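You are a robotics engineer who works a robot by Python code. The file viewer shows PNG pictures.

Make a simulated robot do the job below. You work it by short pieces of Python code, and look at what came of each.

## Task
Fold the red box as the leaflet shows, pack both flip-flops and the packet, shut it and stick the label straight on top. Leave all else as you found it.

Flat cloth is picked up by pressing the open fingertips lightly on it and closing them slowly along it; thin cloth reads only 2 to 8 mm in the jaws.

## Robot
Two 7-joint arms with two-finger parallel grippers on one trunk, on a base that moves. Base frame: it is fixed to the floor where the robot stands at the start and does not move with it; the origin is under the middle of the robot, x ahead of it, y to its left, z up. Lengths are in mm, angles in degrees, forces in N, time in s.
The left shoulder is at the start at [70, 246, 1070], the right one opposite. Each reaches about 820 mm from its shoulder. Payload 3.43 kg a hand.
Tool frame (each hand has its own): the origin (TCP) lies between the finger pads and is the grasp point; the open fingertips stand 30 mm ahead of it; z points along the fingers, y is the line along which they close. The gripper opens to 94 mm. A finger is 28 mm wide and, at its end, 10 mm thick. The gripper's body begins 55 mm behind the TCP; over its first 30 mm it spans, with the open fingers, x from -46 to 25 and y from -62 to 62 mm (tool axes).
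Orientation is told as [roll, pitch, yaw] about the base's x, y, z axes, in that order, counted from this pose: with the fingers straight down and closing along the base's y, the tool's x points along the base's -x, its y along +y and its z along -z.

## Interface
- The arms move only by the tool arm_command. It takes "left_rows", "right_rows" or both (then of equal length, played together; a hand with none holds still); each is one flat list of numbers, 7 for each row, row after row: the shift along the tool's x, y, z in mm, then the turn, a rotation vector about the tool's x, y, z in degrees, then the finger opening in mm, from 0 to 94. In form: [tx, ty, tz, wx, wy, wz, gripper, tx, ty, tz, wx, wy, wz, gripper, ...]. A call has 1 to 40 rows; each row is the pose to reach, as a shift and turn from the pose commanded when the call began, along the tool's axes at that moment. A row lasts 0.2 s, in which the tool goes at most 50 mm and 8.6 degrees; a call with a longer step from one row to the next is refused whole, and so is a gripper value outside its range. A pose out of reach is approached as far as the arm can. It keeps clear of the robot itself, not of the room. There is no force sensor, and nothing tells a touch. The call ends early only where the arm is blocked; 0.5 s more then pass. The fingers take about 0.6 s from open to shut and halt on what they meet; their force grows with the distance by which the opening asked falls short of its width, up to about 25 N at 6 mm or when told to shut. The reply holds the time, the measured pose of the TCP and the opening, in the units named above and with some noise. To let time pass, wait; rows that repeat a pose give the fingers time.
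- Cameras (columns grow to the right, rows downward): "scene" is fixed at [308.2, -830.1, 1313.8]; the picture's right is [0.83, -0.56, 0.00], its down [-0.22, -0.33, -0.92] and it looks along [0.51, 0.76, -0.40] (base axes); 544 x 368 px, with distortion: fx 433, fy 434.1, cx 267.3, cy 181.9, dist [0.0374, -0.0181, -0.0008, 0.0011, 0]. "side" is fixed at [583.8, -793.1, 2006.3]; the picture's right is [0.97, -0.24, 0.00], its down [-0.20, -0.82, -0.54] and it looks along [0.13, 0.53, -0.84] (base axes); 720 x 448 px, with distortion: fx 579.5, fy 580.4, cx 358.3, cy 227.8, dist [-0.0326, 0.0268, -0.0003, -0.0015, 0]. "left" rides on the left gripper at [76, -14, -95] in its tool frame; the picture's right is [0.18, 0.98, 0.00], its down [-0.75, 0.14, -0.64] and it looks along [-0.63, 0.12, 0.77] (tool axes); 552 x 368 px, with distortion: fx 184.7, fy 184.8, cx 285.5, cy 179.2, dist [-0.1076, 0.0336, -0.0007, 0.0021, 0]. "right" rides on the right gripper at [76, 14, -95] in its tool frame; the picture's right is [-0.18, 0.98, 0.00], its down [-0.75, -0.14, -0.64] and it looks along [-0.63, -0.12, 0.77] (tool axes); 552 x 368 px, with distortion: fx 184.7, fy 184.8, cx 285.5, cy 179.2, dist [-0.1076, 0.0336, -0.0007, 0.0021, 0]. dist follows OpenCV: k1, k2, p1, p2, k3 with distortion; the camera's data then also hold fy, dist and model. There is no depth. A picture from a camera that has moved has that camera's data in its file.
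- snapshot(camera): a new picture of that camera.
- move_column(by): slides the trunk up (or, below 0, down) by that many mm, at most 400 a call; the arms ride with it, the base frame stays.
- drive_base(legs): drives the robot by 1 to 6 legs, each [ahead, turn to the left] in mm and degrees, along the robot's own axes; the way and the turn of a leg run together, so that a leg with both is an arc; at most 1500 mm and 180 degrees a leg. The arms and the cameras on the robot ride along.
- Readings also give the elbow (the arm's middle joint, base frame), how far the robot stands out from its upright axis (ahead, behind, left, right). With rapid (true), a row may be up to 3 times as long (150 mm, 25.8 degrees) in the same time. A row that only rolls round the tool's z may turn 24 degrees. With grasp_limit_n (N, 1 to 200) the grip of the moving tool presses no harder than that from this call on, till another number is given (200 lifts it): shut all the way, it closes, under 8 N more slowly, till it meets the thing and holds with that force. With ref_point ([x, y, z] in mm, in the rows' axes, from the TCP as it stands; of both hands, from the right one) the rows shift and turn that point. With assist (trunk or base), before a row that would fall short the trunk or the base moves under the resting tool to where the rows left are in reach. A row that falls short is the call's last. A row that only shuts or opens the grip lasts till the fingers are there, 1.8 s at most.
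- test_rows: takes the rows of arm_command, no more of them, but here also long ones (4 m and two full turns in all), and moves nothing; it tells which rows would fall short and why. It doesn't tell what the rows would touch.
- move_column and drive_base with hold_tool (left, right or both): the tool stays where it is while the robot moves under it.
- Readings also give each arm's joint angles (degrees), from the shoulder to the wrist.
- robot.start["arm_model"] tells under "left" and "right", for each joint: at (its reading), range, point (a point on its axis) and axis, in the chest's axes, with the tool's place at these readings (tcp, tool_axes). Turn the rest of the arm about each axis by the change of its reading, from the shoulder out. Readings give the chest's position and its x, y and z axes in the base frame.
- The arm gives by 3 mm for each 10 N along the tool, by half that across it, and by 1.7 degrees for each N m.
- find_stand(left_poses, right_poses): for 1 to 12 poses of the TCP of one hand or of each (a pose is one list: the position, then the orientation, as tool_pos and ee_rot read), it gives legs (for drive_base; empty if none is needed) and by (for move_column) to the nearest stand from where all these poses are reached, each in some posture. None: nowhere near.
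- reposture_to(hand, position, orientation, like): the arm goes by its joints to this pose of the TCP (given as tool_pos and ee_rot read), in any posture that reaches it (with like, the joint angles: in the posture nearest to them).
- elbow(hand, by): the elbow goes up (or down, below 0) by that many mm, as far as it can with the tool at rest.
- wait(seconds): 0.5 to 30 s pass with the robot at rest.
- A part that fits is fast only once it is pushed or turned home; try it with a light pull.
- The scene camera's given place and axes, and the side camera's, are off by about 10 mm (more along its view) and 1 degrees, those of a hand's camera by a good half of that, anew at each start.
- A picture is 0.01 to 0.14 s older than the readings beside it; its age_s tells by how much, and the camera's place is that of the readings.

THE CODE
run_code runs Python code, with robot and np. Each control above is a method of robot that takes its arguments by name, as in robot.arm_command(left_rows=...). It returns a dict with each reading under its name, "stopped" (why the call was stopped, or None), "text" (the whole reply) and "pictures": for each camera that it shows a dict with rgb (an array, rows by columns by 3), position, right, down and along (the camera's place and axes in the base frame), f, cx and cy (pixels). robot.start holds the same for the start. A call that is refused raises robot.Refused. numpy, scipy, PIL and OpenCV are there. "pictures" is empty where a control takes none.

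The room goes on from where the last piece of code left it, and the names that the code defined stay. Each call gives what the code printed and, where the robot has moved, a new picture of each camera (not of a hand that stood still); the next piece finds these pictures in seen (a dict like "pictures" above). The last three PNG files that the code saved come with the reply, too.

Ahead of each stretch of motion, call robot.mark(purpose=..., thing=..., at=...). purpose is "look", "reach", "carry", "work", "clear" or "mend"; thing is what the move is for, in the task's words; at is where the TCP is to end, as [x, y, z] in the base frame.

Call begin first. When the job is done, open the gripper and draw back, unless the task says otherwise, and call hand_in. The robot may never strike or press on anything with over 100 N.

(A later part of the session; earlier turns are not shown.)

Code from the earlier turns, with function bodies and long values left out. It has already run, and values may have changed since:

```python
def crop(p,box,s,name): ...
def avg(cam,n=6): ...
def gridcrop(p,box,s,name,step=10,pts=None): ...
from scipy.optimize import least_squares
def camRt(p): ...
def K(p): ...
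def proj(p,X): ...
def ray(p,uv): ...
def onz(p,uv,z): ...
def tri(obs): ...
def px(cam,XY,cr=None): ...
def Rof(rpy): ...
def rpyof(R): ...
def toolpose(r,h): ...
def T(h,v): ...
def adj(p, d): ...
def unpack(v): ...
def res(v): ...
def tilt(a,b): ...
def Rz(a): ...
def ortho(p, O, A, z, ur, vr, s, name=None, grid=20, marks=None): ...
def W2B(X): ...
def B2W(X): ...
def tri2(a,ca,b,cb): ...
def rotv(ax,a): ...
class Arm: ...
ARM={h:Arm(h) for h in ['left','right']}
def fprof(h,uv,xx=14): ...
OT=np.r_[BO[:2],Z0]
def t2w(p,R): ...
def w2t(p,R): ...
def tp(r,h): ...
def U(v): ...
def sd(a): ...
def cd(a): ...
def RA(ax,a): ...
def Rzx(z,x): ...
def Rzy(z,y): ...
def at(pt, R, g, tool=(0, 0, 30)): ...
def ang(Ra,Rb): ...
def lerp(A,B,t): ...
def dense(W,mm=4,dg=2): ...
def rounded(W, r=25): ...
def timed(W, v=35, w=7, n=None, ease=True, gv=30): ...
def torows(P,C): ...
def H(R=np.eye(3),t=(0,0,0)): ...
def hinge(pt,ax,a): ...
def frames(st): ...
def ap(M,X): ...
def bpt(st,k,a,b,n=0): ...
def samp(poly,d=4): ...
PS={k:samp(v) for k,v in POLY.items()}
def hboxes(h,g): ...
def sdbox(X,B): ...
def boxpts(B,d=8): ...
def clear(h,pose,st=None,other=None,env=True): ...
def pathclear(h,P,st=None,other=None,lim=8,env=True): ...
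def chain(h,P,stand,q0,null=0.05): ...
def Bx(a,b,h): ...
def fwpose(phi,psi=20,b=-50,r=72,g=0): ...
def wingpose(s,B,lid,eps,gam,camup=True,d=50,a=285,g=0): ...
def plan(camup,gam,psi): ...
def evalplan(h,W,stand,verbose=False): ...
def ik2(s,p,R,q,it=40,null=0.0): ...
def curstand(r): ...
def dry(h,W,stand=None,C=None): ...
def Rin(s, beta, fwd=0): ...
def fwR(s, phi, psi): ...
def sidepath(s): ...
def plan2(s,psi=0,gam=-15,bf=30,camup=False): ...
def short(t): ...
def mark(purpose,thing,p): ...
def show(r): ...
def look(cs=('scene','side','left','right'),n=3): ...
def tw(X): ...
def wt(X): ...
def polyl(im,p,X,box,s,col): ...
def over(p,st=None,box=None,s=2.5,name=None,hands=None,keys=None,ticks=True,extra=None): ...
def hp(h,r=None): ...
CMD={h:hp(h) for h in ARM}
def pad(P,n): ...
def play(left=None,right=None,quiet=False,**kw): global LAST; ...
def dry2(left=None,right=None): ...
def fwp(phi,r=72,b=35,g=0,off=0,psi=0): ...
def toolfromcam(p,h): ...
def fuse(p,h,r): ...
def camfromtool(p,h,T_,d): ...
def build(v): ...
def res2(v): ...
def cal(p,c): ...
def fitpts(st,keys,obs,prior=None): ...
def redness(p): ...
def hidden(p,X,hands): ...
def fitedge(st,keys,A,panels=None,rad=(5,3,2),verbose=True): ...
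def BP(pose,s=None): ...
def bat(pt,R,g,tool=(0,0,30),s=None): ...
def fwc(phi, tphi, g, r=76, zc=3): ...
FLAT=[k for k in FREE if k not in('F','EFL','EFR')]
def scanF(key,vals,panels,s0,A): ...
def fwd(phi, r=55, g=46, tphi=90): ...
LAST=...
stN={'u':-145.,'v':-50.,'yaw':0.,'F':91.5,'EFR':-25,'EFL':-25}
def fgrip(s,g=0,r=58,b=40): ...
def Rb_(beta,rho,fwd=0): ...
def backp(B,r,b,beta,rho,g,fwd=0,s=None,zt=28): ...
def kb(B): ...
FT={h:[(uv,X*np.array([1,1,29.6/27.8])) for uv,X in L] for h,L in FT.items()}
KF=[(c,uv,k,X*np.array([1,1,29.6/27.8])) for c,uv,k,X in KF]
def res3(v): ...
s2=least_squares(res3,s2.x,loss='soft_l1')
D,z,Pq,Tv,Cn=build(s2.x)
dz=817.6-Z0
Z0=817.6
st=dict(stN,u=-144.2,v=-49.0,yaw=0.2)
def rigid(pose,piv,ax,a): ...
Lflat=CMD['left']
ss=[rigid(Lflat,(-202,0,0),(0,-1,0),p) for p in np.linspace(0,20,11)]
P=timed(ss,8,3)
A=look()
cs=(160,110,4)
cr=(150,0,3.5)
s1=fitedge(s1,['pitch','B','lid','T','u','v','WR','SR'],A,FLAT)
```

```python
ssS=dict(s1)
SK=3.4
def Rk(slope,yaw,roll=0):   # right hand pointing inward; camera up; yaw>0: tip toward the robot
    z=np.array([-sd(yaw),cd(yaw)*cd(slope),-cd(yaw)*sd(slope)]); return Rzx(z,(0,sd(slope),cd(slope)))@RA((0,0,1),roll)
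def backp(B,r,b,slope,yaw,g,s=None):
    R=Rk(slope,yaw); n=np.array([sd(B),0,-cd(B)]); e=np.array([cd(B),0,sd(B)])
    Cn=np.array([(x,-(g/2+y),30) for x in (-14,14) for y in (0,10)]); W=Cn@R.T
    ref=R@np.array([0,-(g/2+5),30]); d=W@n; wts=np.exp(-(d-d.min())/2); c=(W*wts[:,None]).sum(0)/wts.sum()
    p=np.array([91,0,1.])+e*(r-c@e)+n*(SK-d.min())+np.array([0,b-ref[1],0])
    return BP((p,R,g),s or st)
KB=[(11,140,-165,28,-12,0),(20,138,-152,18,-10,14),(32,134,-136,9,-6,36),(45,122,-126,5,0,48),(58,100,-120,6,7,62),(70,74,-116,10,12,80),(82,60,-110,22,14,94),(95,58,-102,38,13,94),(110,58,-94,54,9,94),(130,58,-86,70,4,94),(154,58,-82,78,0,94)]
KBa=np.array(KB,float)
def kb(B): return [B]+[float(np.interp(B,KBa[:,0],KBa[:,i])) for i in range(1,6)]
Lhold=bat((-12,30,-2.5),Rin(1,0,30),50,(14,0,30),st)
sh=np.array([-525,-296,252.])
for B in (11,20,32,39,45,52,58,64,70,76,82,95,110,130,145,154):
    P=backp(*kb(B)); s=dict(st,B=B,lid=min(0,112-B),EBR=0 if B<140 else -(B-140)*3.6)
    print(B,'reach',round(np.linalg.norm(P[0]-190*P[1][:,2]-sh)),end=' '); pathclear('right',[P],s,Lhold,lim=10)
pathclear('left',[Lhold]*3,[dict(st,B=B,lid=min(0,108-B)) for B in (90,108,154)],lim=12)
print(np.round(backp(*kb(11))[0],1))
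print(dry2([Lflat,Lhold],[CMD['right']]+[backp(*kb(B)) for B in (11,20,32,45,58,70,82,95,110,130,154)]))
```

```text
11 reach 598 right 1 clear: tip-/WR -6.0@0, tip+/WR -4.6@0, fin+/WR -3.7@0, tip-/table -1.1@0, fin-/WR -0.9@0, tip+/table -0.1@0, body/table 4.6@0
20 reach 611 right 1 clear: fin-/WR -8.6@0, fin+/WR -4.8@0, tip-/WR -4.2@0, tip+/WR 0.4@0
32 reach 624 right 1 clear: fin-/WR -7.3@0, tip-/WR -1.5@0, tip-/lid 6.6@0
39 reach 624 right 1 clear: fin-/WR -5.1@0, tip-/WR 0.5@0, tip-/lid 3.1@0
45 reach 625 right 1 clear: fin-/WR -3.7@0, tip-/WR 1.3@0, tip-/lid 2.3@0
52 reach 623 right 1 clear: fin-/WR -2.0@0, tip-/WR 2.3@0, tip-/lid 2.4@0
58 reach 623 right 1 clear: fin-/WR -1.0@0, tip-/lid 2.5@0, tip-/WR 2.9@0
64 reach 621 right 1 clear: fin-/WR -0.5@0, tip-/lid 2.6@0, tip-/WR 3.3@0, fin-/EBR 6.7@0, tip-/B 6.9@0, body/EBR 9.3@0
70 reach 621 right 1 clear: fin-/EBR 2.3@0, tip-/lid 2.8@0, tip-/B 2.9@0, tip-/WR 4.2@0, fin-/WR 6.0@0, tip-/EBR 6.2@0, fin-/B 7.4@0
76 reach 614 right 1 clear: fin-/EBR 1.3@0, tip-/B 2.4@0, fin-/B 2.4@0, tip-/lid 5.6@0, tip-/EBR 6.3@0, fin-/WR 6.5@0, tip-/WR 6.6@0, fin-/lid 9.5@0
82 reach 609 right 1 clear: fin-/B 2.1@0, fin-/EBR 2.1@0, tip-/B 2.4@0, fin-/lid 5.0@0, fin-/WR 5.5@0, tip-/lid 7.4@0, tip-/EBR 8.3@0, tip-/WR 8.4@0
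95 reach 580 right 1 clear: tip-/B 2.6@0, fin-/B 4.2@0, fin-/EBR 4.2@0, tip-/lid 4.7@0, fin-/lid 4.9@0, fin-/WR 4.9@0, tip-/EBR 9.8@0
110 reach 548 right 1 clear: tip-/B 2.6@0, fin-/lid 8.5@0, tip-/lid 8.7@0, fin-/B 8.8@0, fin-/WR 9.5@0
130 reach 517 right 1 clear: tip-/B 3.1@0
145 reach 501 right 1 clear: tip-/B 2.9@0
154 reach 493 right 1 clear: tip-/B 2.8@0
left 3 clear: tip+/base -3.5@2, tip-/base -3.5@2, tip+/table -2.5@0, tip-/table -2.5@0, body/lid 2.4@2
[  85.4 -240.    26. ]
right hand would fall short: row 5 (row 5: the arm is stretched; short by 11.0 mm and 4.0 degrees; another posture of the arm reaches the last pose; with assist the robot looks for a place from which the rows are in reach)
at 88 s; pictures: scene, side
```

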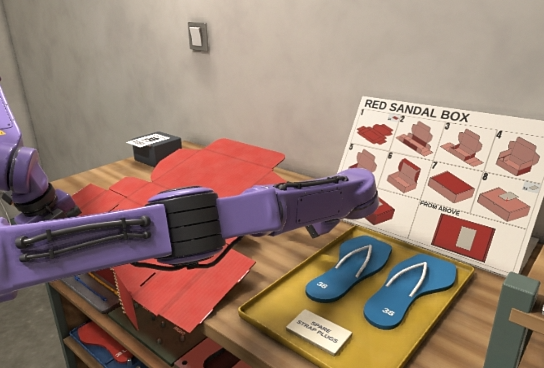

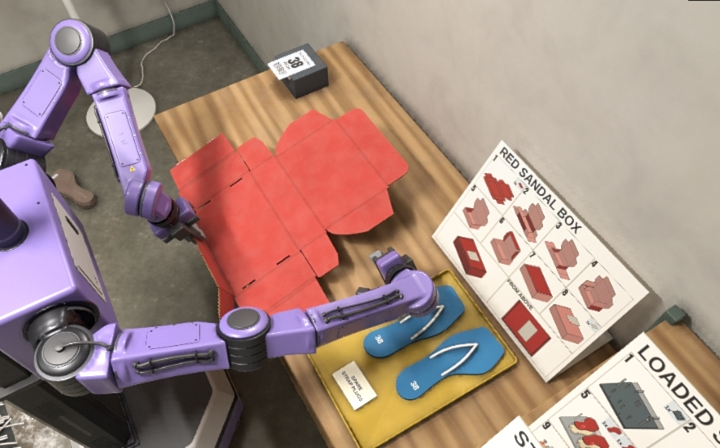

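```python
KB=[(13.5,134,-160,28,-12,0),(22,130,-148,17,-11,16),(32,122,-136,9,-9,38),(45,108,-125,5,-3,52),(58,88,-119,6,4,66),(70,68,-115,11,9,82),(82,60,-110,23,13,94),(95,58,-102,38,13,94),(110,58,-94,54,9,94),(130,58,-86,70,4,94),(154,58,-82,78,0,94)]
KBa=np.array(KB,float)
for B in (13.5,22,32,39,45,52,58,64,70,76,82):
    P=backp(*kb(B)); s=dict(st,B=B,lid=min(0,112-B),EBR=0 if B<140 else -(B-140)*3.6)
    print(B,'reach',round(np.linalg.norm(P[0]-190*P[1][:,2]-sh)),end=' '); pathclear('right',[P],s,Lhold,lim=7)
Rw0=backp(*kb(13.5))
Rpre=(Rw0[0]+[-4,-36,12],Rw0[1],0)
PRi=timed(rounded([CMD['right'],Rpre,Rw0],15),14,8); print(len(PRi))
pathclear('right',PRi,ssS,lim=14)
print(dry2([Lflat,Lhold],PRi[::2]+[backp(*kb(B)) for B in (13.5,22,32,45,58,70,82,95,110,130,154)]))
```

```text
13.5 reach 590 right 1 clear: tip+/WR -5.9@0, fin+/WR -5.8@0, tip-/WR -5.1@0, fin-/WR -2.5@0, tip-/table 3.5@0, tip+/table 4.5@0
22 reach 600 right 1 clear: fin-/WR -8.4@0, fin+/WR -3.8@0, tip-/WR -3.8@0, tip+/WR 1.6@0
32 reach 606 right 1 clear: fin-/WR -6.6@0, tip-/WR -1.6@0, body/EBR 6.3@0, tip-/lid 6.4@0
39 reach 607 right 1 clear: fin-/WR -5.5@0, tip-/WR -1.3@0, tip-/lid 2.7@0, body/EBR 3.9@0
45 reach 609 right 1 clear: fin-/WR -4.3@0, tip-/WR 0.7@0, tip-/lid 2.1@0, body/EBR 2.1@0
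52 reach 610 right 1 clear: fin-/WR -2.9@0, body/EBR 0.9@0, tip-/WR 1.5@0, tip-/lid 2.1@0
58 reach 611 right 1 clear: fin-/WR -1.3@0, body/EBR 0.9@0, tip-/lid 2.4@0, tip-/WR 2.5@0, fin-/EBR 5.7@0
64 reach 610 right 1 clear: fin-/EBR 1.3@0, body/EBR 1.9@0, tip-/lid 2.7@0, tip-/WR 2.8@0, tip-/B 3.0@0, fin-/WR 3.9@0, tip-/EBR 5.8@0
70 reach 611 right 1 clear: fin-/EBR -0.6@0, tip-/B 2.5@0, tip-/EBR 4.2@0, body/EBR 4.7@0, fin-/B 5.2@0, tip-/lid 5.4@0, tip-/WR 6.9@0
76 reach 607 right 1 clear: fin-/EBR 0.0@0, fin-/B 1.0@0, tip-/B 2.6@0, tip-/EBR 5.4@0, tip-/lid 6.4@0
82 reach 605 right 1 clear: fin-/B 1.6@0, fin-/EBR 1.7@0, tip-/B 2.4@0, fin-/lid 4.3@0, fin-/WR 4.8@0, tip-/lid 6.9@0
16
right 16 clear: body/tray -0.2@6, tip-/table 3.5@15, tip+/table 4.5@15, body/EBR 7.1@15, body/table 9.2@15
every row is in reach
at 88 s; pictures: scene, side
```

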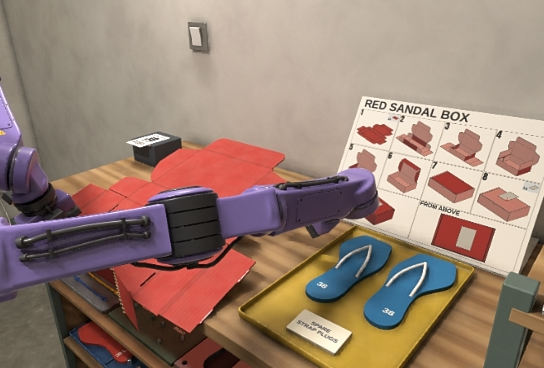

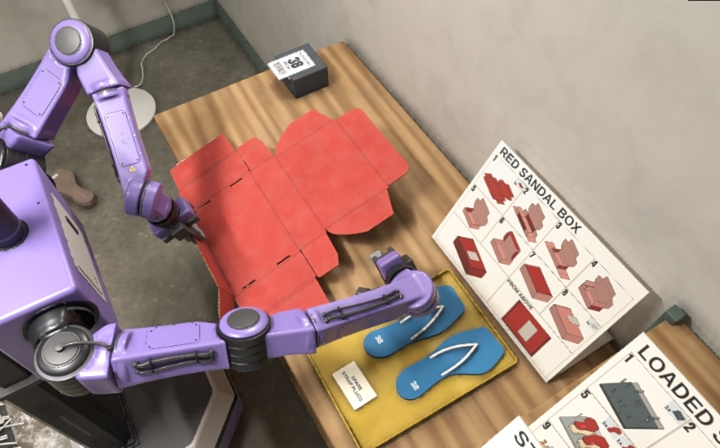

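```python
KB=[(13.5,134,-160,28,-12,0),(22,130,-151,17,-11,18),(32,122,-142,9,-9,42),(45,108,-133,5,-3,56),(58,88,-127,6,4,70),(70,68,-119,11,10,84),(82,60,-110,23,13,94),(95,58,-102,38,13,94),(110,58,-94,54,9,94),(130,58,-86,70,4,94),(154,58,-82,78,0,94)]
KBa=np.array(KB,float)
Bs=list(np.arange(24,84,4.)); pathclear('right',[backp(*kb(B)) for B in Bs],[dict(st,B=B-4,lid=8,WR=8) for B in Bs],lim=8)
Rw0=backp(*kb(13.5)); Rpre=(Rw0[0]+[-2,-40,28],Rw0[1],0)
PRi=timed(rounded([CMD['right'],Rpre,Rw0],15),14,8.4)
pathclear('right',PRi,ssS,lim=14)
print(dry2([Lflat,Lhold],PRi[::2]+[backp(*kb(B)) for B in (13.5,22,32,45,58,70,82,95,110,130,154)]))
```

```text
right 15 clear: fin-/WR -4.2@0, fin-/EBR -4.1@11, tip-/WR -1.9@10, tip-/lid -1.9@10, tip-/B -1.8@11, fin-/B -1.5@14, tip-/EBR -1.1@11, body/EBR 1.2@9, fin-/lid 5.2@14
right 16 clear: tip-/table 3.5@15, tip+/table 4.5@15, body/tray 4.9@5, body/EBR 7.1@15, body/table 9.2@15
every row is in reach
at 88 s; pictures: scene, side
```

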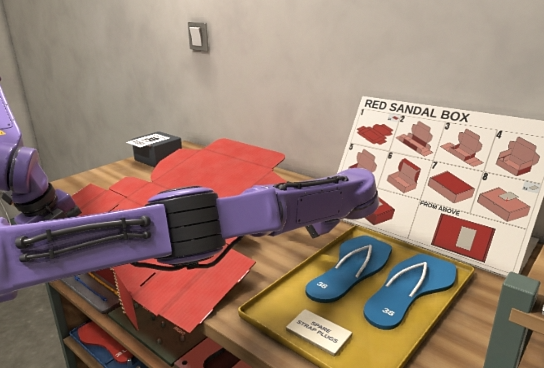

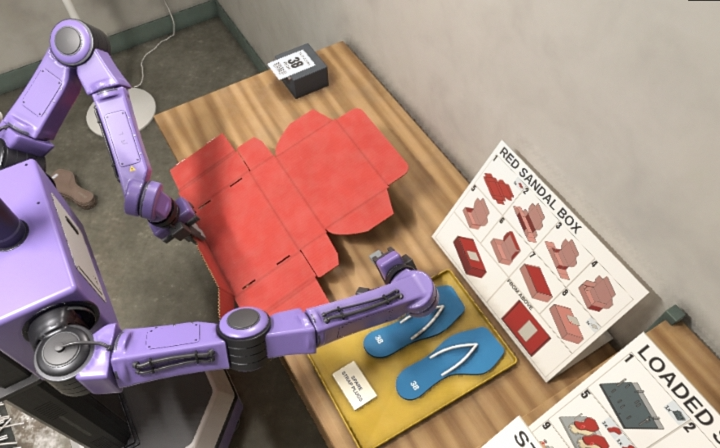

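```python
Rpre=(Rw0[0]+[-2,-38,35],Rw0[1],0)
PRi=timed(rounded([CMD['right'],Rpre,Rw0],15),14,8.4)
Lhold=bat((-12,30,-1),Rin(1,0,30),50,(14,0,30),st)
PLd=timed([rigid(Lflat,(-202,0,0),(0,-1,0),p) for p in np.linspace(20,2,10)],8,3.5)
Lo=(PLd[-1][0],PLd[-1][1],28); Lup=(Lo[0]+[0,0,72],lerp(Lo,Lhold,0.04)[1],34)
Lov=(Lhold[0]+[-14,0,80],lerp(Lo,Lhold,0.93)[1],50); Lnear=(Lhold[0]+[0,0,22],Lhold[1],50)
PLh=timed(rounded([Lo,Lup,Lov,Lnear],22),25,8.4)+timed([Lnear,Lhold],6,ease=False)
print(len(PLd),len(PLh),dry2(PLd[-1:]+PLh)); pathclear('left',PLh,dict(st,pitch=4,B=4),lim=9)
mark('reach','lid of the red box',Rw0[0]); r=play(right=PRi)
mark('work','red box',PLd[-1][0]); r=play(left=PLd)
A=look(); s1=dict(st,pitch=5,B=4,lid=3,WR=3)
over(A['right'],s1,(0,0,552,260),2.5,'a.png',[hp('right')]); over(A['side'],s1,(160,90,440,340),4,'b.png');
```

```text
7 20 every row is in reach
left 20 clear: tip+/base -4.3@19, tip-/base -4.3@19, tip+/table -1.0@19, tip-/table -1.0@19
left [-253.2  -11.3   47.7] err [ 0.4 -1.3  1.1] [-0.2  0.1 -0. ] g 7.0 q [129, 20, 58, 136, -74, -70, 42]
right [  77.5 -234.9   29. ] err [-1.4  0.1 -1.6] [-0.2 -0.2  0.1] g 0.0 q [93, 30, 50, 48, 30, -70, 88]
t 91.2 chest z 1069.7
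left [-237.8  -10.3   60.7] err [-1.2 -0.3  0.5] [-0.4 -0.2  0.2] g 7.0 q [124, 26, 61, 124, -50, -75, 18]
right [  77.8 -234.9   28.6] err [-1.1  0.1 -2. ] [-0.2 -0.1  0.2] g 0.0 q [93, 30, 50, 48, 30, -70, 88]
t 93.6 chest z 1069.6
at 94 s; pictures: scene, right, left, side, a.png, b.png
```

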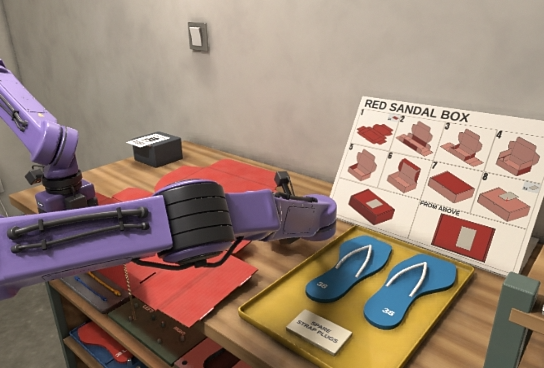

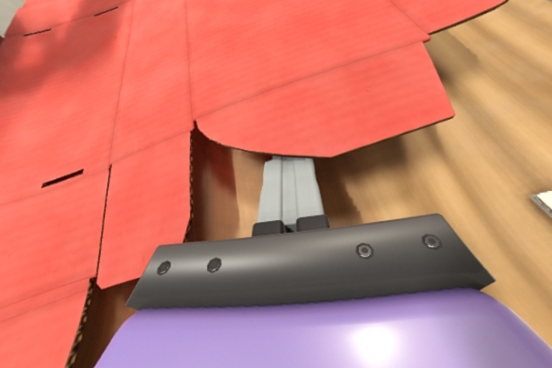

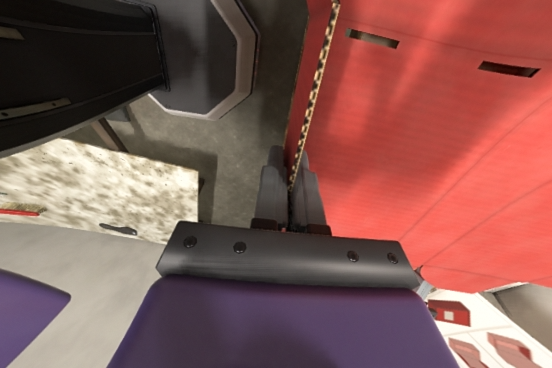

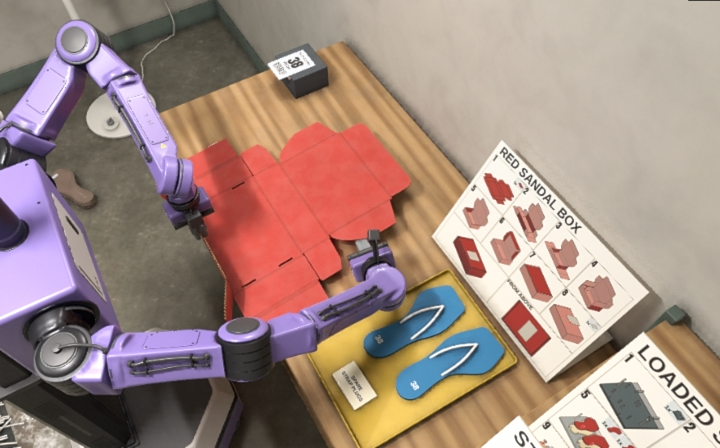

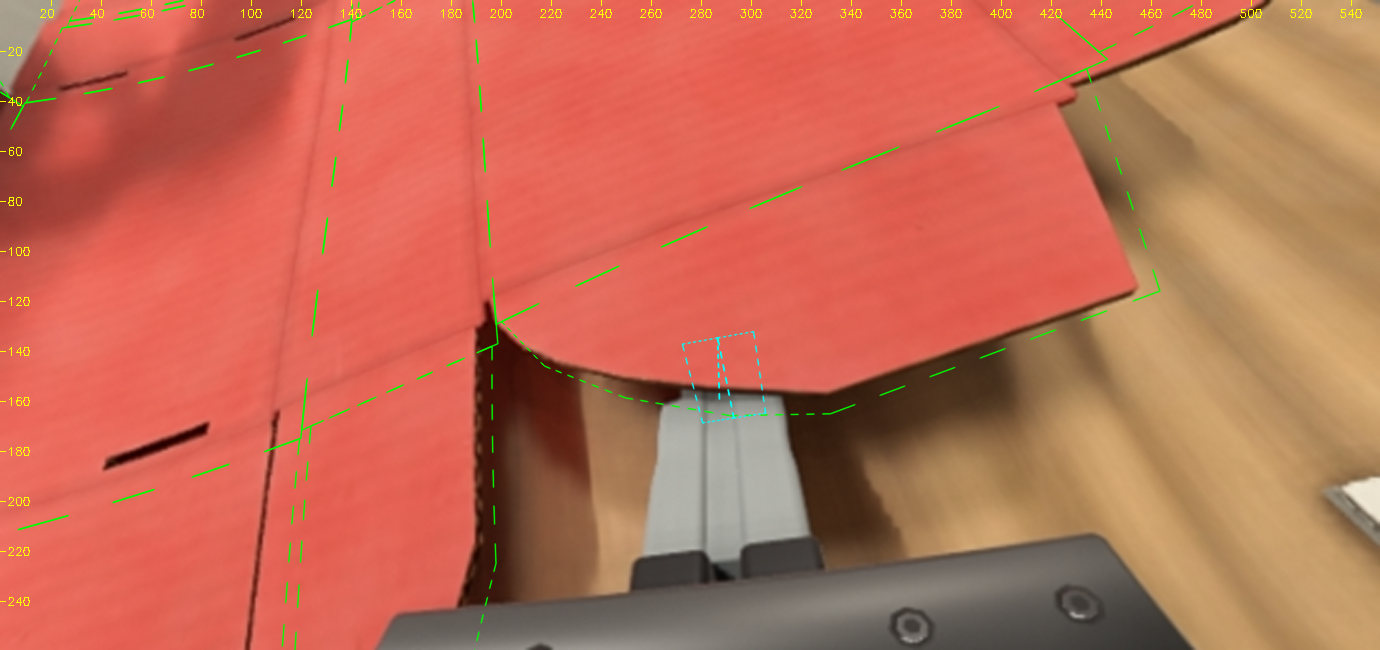

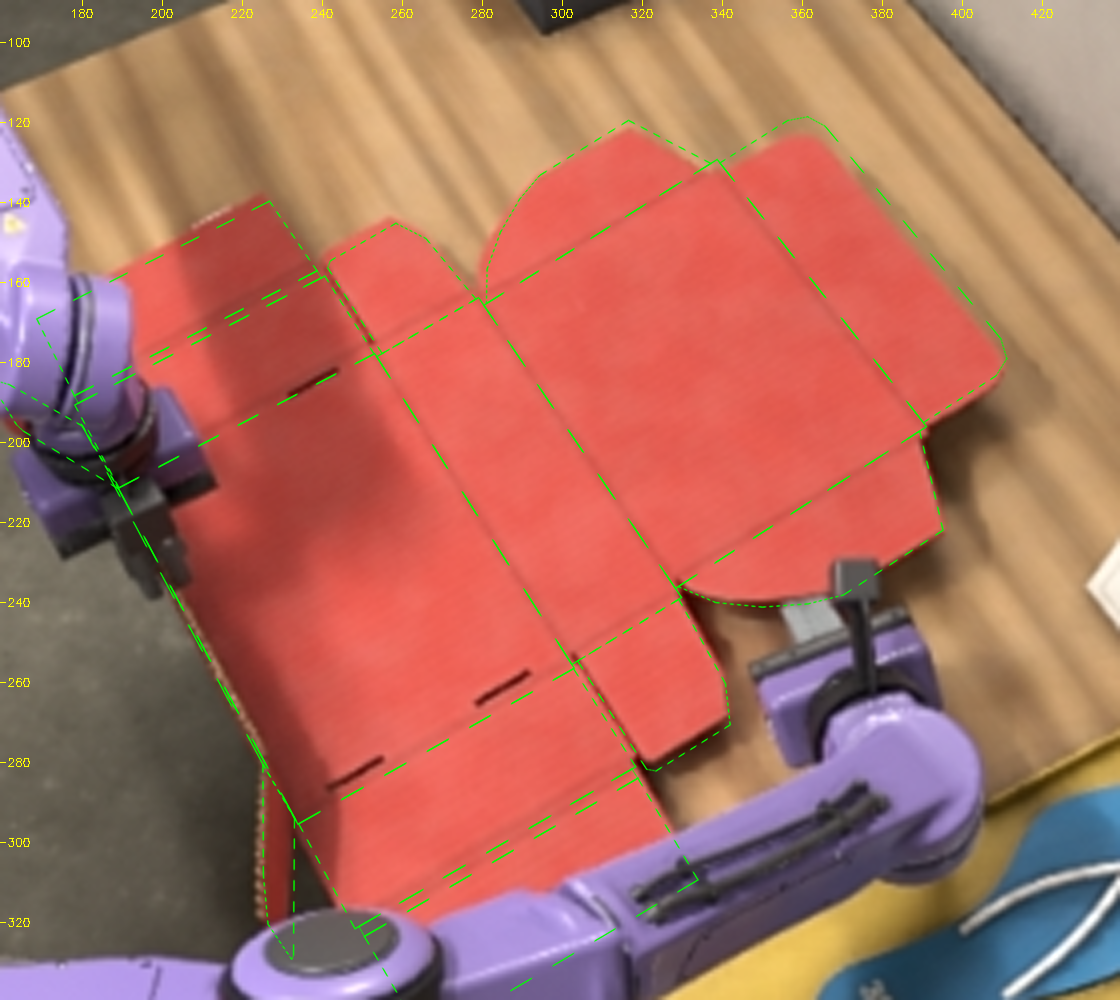

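```python
mark('reach','floor of the red box',Lhold[0]); r=play(left=[Lo]+PLh)
A=look(); s1=dict(st,B=12,lid=6,WR=10,z=0.8)
s1=fitedge(s1,['u','v','yaw'],A,['IL','IR','SL','SR','F']); s1=fitedge(s1,['B','lid','WR'],A,['EBL','EBR','WL','WR','T'],rad=(8,5,3,2))
over(A['right'],s1,(0,0,552,260),2.5,'a.png',[hp('right')]); over(A['side'],s1,(160,90,440,340),4,'b.png'); over(A['left'],s1,(0,0,552,280),2.5,'c.png');
```

```text
left [-160.4  -20.7   37.3] err [-1.2 -1.6  5.3] [ 0.  -0.8  0.3] g 50.2 q [141, 1, 41, 124, -87, -46, 132]
right [  77.  -235.3   28.8] err [-1.9 -0.2 -1.8] [-0.1 -0.2  0. ] g 0.0 q [92, 30, 54, 48, 27, -69, 89]
t 98.4 chest z 1069.2
edge {'u': (-145.1, 0.4), 'v': (-45.4, 0.4), 'yaw': (0.8, 0.1)} n [70, 60, 23, 0] med 0.6
edge {'B': (8.5, 0.3), 'lid': (4.0, 0.5), 'WR': (7.2, 1.5)} n [126, 184, 0, 13] med 0.25
at 98 s; pictures: scene, left, side, a.png, b.png, c.png
```

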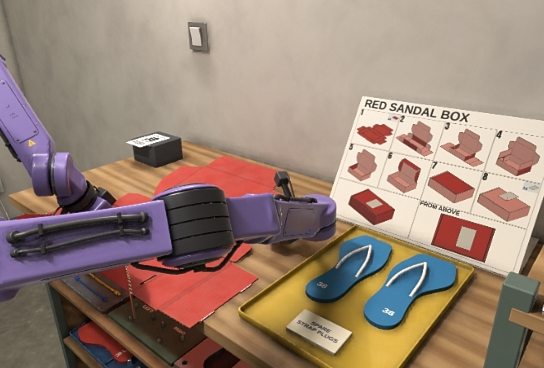

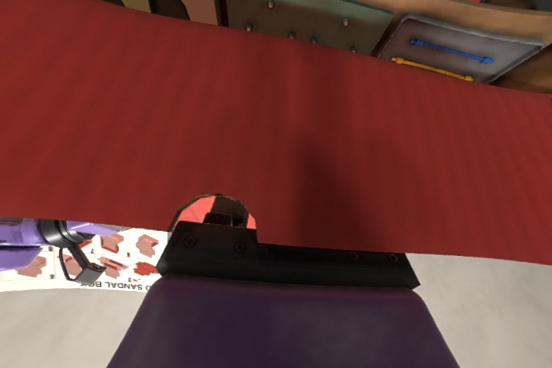

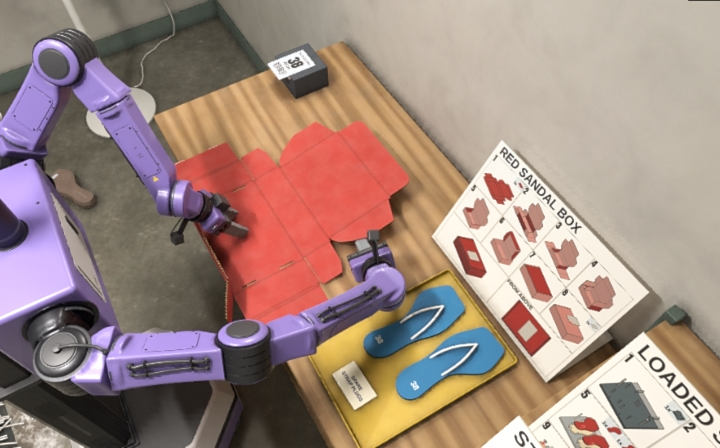

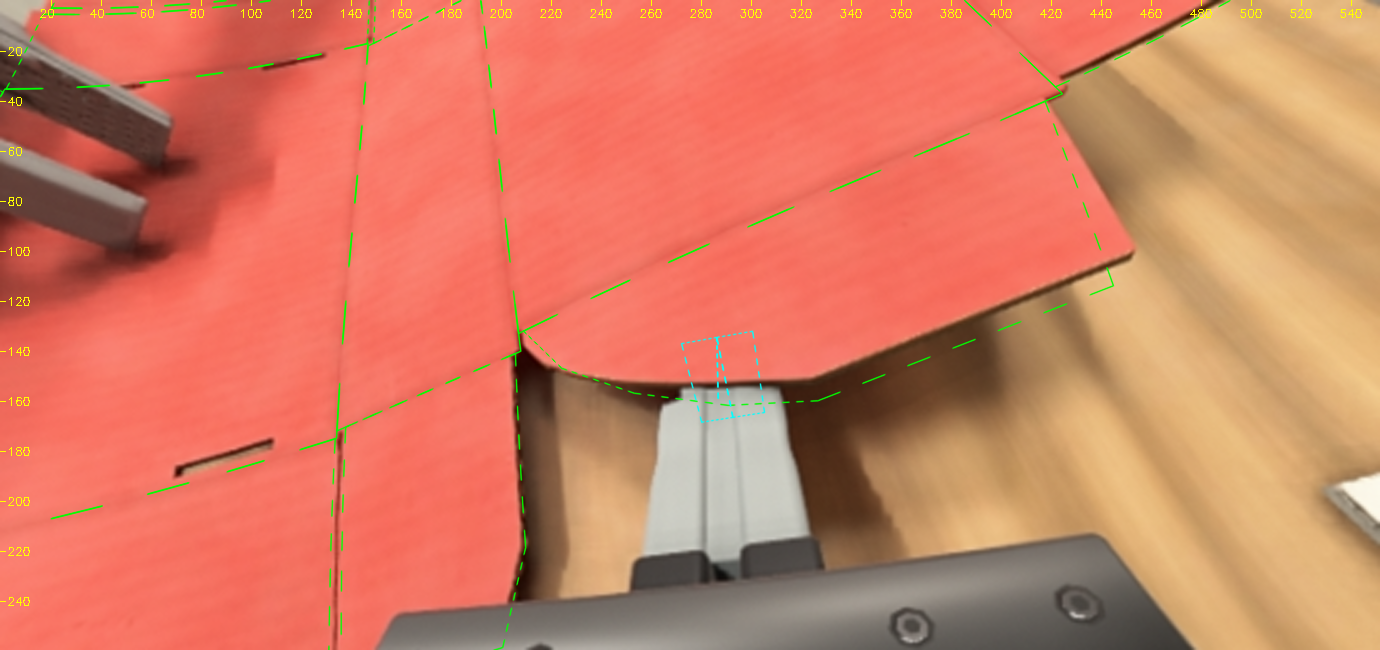

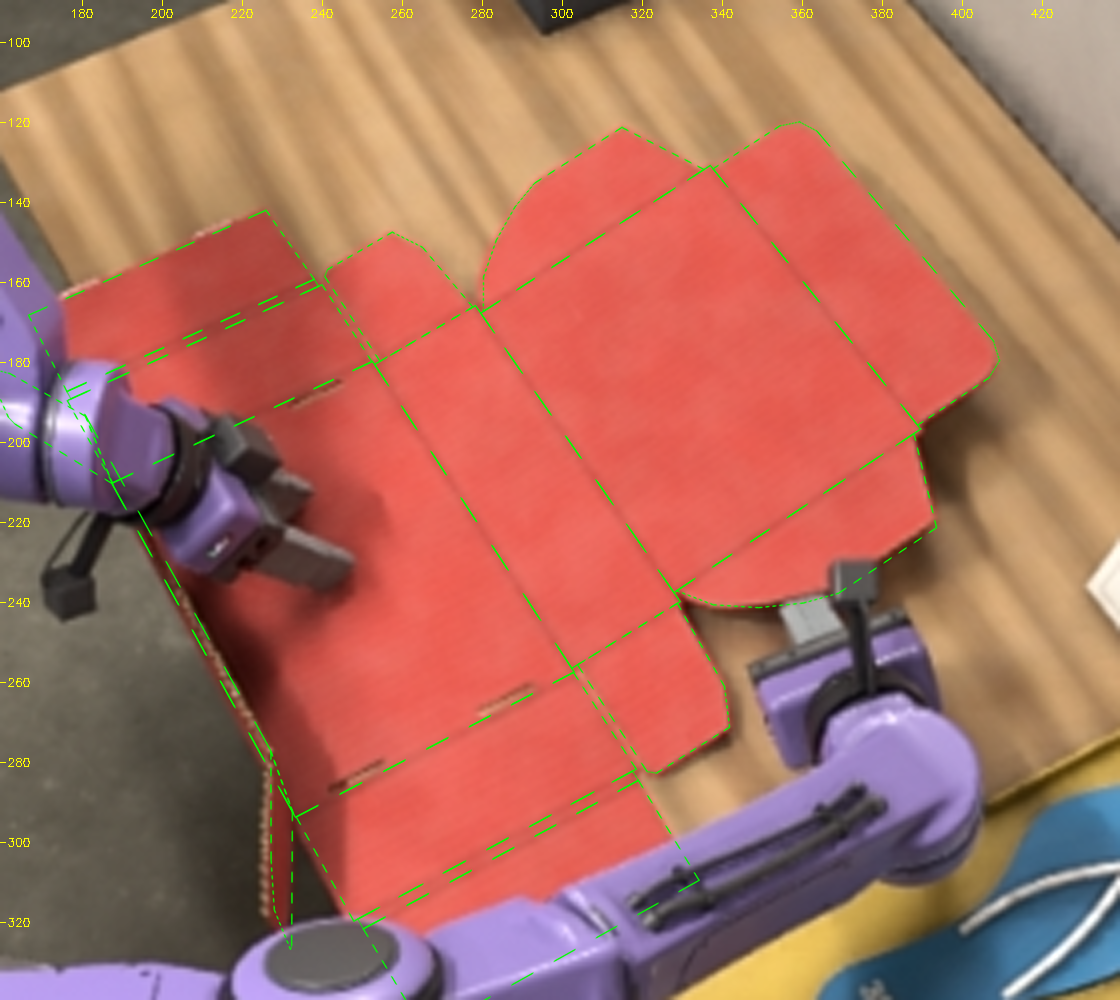

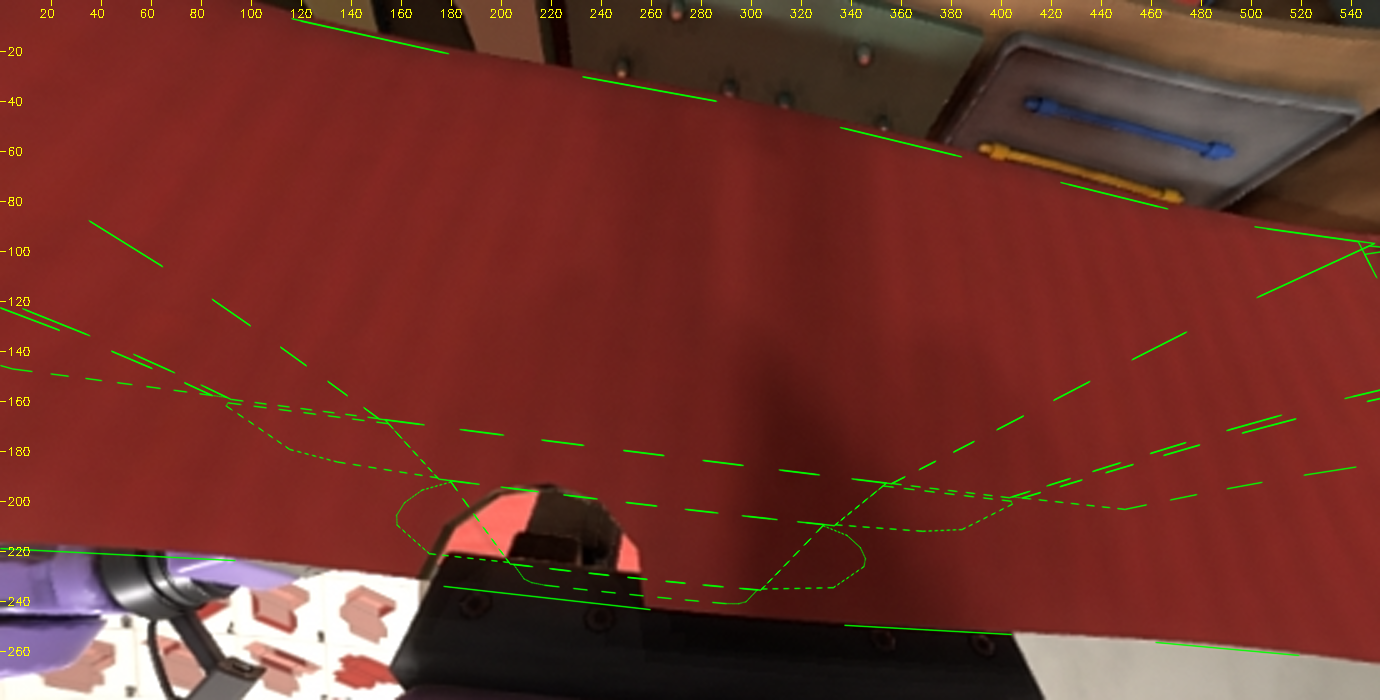

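```python
st=dict(st,u=-145.,v=-46.5,yaw=0.8)
W=[CMD['right']]+[backp(*kb(B)) for B in np.arange(18,82.1,2)]
P=timed(W,13,6,gv=9); print(len(P),dry2(right=P))
mark('work','back wall of the red box',P[-1][0]); r=play(right=P)
A=look(); s1=dict(st,B=82,lid=5,WR=10,z=0.5)
over(A['right'],s1,(0,0,552,260),2.5,'a.png',[hp('right')]); over(A['side'],s1,(140,60,420,340),3.6,'b.png'); over(A['scene'],s1,(0,60,340,368),3.4,'c.png');
```

```text
14 every row is in reach
left [-161.7  -20.6   38.9] err [-2.5 -1.6  6.9] [ 0.  -0.4  0.3] g 50.3 q [141, 1, 42, 125, -86, -46, 131]
right [  20.8 -171.1   56.6] err [-1.5 -0.8 -0.5] [ 0.2 -0.2  0.3] g 93.3 q [88, 19, 59, 35, 36, -105, 109]
t 101.6 chest z 1068.8
at 102 s; pictures: scene, right, side, a.png, b.png, c.png
```

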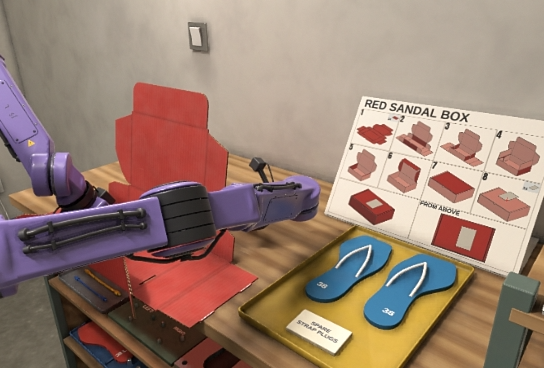

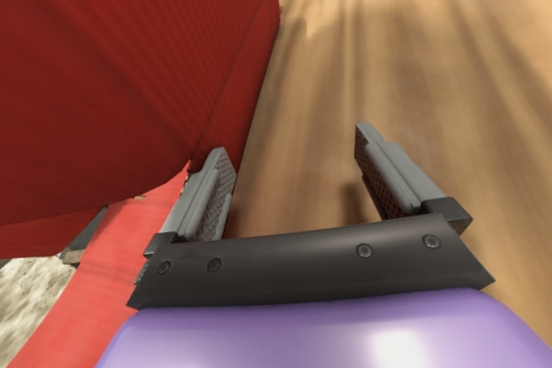

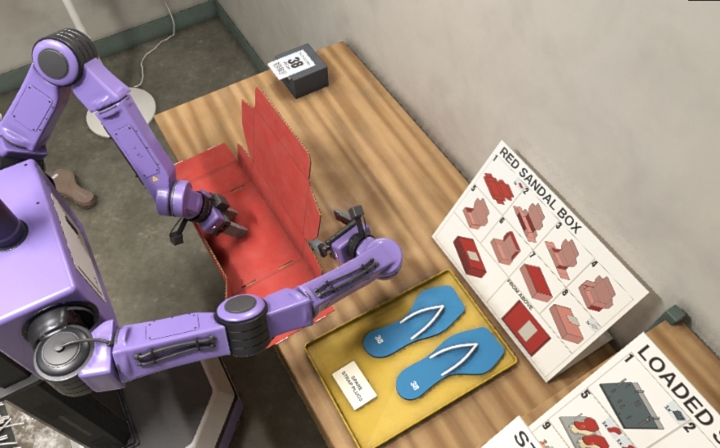

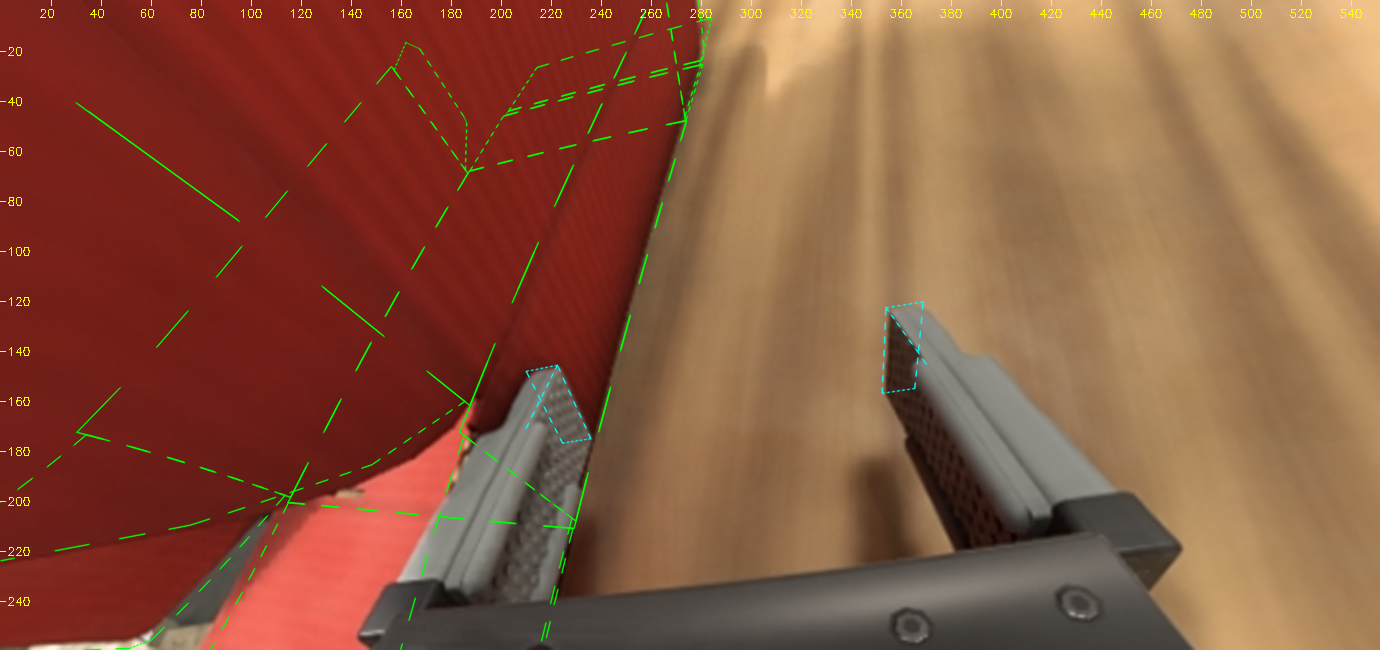

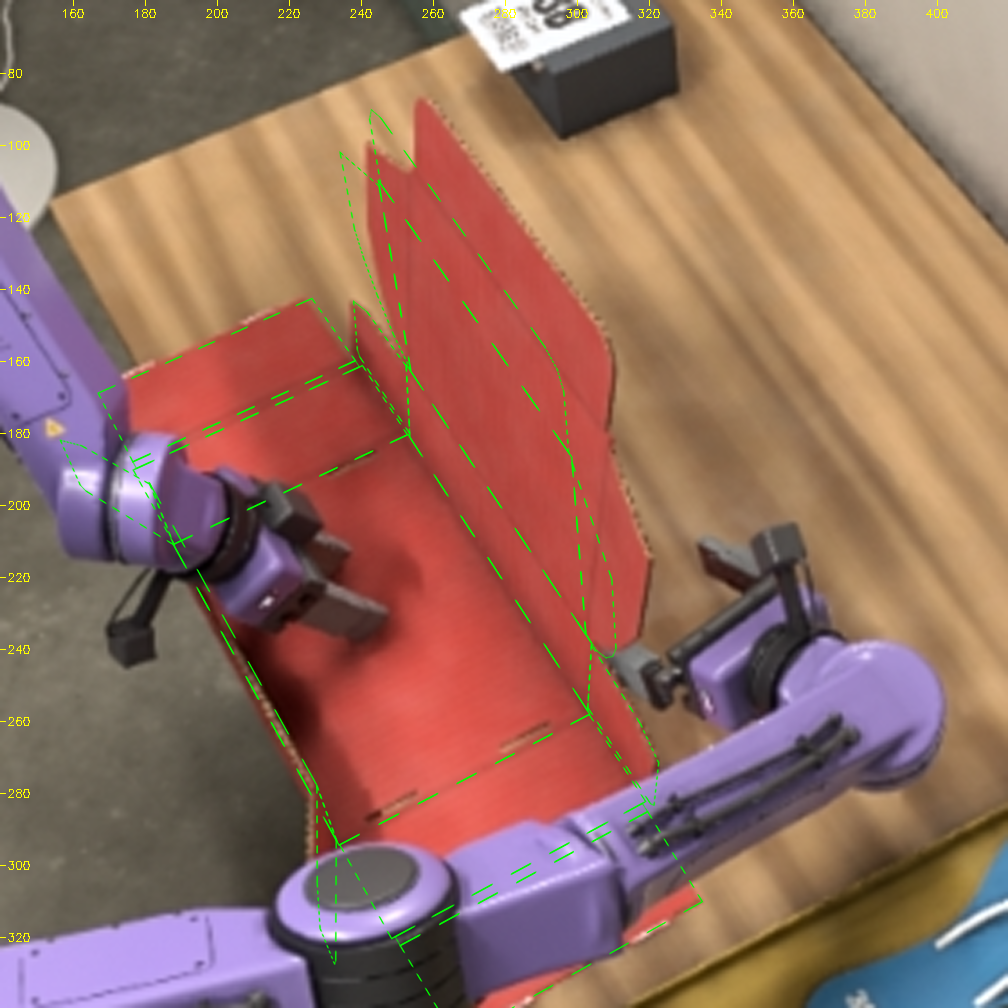

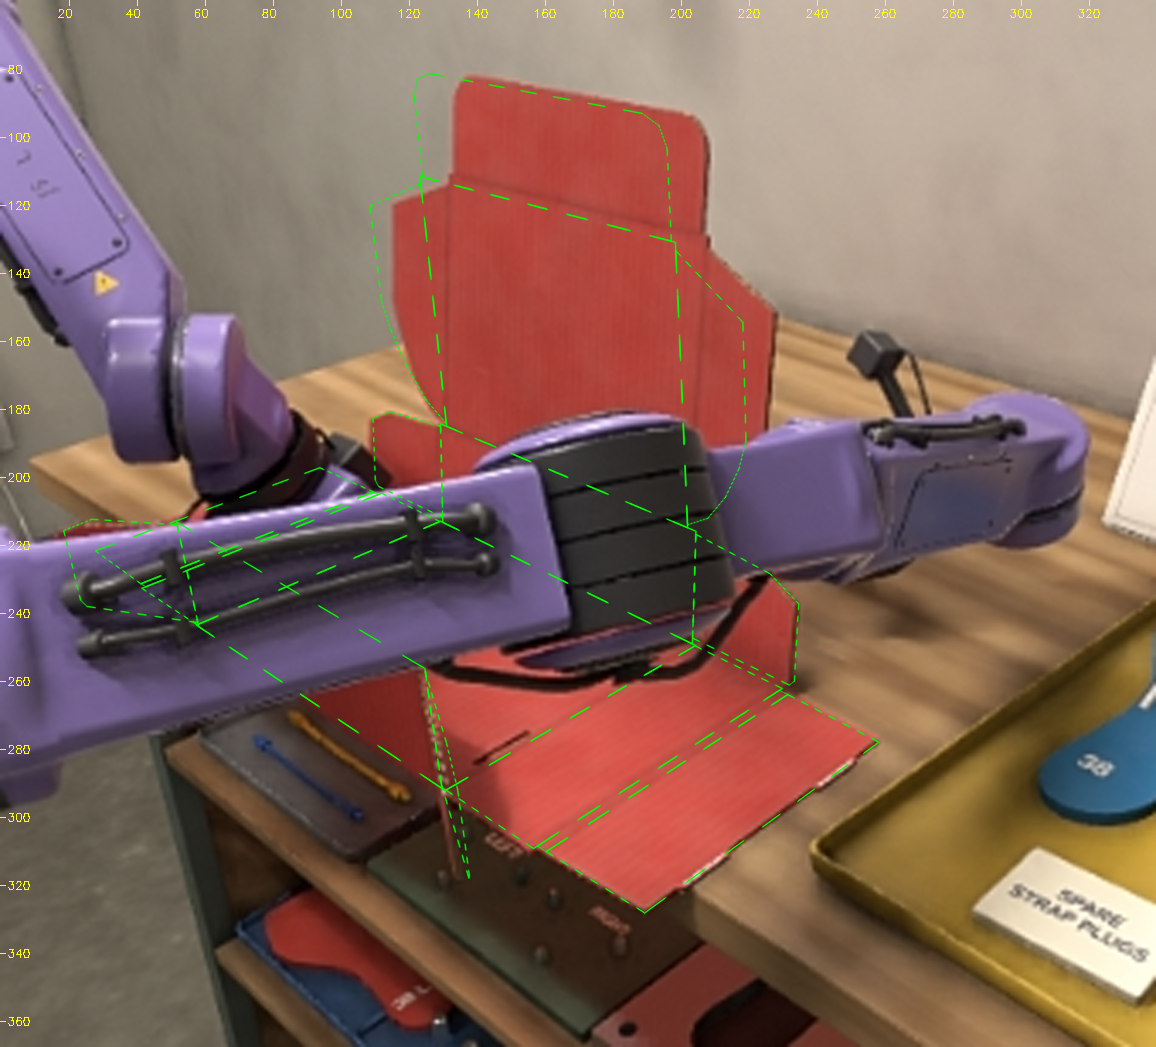

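```python
def segd(X,a,b):
    d=b-a; t=np.clip((X-a)@d/(d@d),0,1); return np.linalg.norm(X-a-t[:,None]*d,axis=1)
def armclear(h,P,sts,null=0.03,verbose=False):
    stand=curstand(LAST); Q,E=chain(h,P,stand,LAST[h+'_joint angles'],null); Rc=Rz(stand[2]); c=np.array([stand[0],stand[1],stand[3]-Z0]); out=[]
    for i,q in enumerate(Q):
        J=ARM[h].fk(q)[2]@Rc.T+c; M=frames(sts[i] if isinstance(sts,list) else sts); X=np.vstack([ap(M[k],PS[k][::3]) for k in PS])
        out.append(int(segd(X,J[3],J[5]).min()-48))
        if verbose: print(np.round(q).astype(int),np.round(J[3]),np.round(J[5]),round(E[i],1))
    print(h,'forearm gap',out,'ik err',np.round(E.max(),1)); return Q
s1=fitedge(dict(st,B=81,lid=-2,WR=4,z=0.3),['u','v','yaw','B','lid','WR'],A,['IL','IR','SL','SR','EBL','EBR','WL','WR','T'])
Bs=np.arange(84,155,7.); armclear('right',[backp(*kb(B)) for B in Bs],[dict(st,B=B,lid=min(0,108-B)) for B in Bs],verbose=True); print(wt(LAST['right_elbow']))
pathclear('left',[hp('left')]*4,[dict(st,B=B,lid=l-B) for B,l in ((110,110),(118,118),(135,113),(154,108))],lim=25,env=False)
```

```text
edge {'u': (-149.2, 0.3), 'v': (-46.7, 0.4), 'yaw': (0.8, 0.1), 'B': (79.4, 0.4), 'lid': (0.0, 0.5), 'WR': (5.0, 0.5)} n [237, 253, 1, 64] med 0.45
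[  90   20   58   38   34 -102  109] [-254. -377.  235.] [  65. -336.  139.] 0.0
[ 97  21  53  47  28 -95 111] [-257. -386.  269.] [  57. -317.  172.] 0.0
[104  21  48  54  22 -89 113] [-261. -387.  298.] [  48. -298.  199.] 0.0
[110  21  44  61  16 -82 116] [-266. -386.  326.] [  34. -277.  221.] 0.0
[115  19  40  67  12 -76 118] [-272. -378.  350.] [  20. -256.  236.] 0.0
[119  17  37  71   8 -72 121] [-277. -369.  369.] [   6. -237.  245.] 0.0
[123  14  34  75   5 -68 124] [-282. -355.  386.] [  -7. -217.  252.] 0.0
[126  11  32  78   3 -65 126] [-286. -343.  399.] [ -18. -201.  255.] 0.0
[128  10  31  81   1 -63 127] [-290. -335.  407.] [ -28. -192.  253.] 0.0
[129   8  29  83   0 -60 128] [-294. -327.  414.] [ -38. -182.  251.] 0.0
[131   6  28  85  -2 -57 129] [-297. -317.  420.] [ -46. -173.  248.] 0.0
right forearm gap [61, 53, 45, 45, 48, 51, 56, 58, 53, 49, 46] ik err 0.0
[-250.63637299 -373.45931586  227.1       ]
left 4 clear: body/lid 1.2@3, tip-/base 4.2@0, tip+/base 4.3@0, wrist/lid 15.5@3, tip+/B 16.2@3, tip+/lid 16.2@3, tip-/B 16.4@3, tip-/lid 16.4@3, body/F 17.7@0, fin+/lid 20.1@3, fin-/lid 20.5@3, wrist/T 24.8@3
at 102 s; pictures: none, as the robot has not moved
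```

```python
st=dict(st,u=-146.5,v=-46.6,yaw=0.8)
W=[CMD['right']]+[backp(*kb(B)) for B in np.arange(86,142.1,2)]
P=timed(W,11,6); print(len(P),dry2(right=P))
mark('work','back wall of the red box',P[-1][0]); r=play(right=P)
A=look(); s1=dict(st,B=140,lid=-28,WR=5,z=0.3,EBR=-8,EBL=-8)
over(A['right'],s1,(0,0,552,260),2.5,'a.png',[hp('right')]); over(A['side'],s1,(140,60,420,340),3.6,'b.png'); over(A['scene'],s1,(0,60,340,368),3.4,'c.png');
```

```text
11 every row is in reach
left [-162.4  -20.3   38.6] err [-3.2 -1.2  6.6] [ 0.2 -0.2 -0.1] g 50.3 q [141, 1, 42, 125, -86, -46, 131]
right [ -37.6 -140.5   74.5] err [ 2.4 -3.6  4.2] [-0.2 -0.5  0.7] g 92.1 q [128, 10, 32, 82, -2, -62, 128]
t 104.1 chest z 1069.7
at 104 s; pictures: scene, right, side, a.png, b.png, c.png
```

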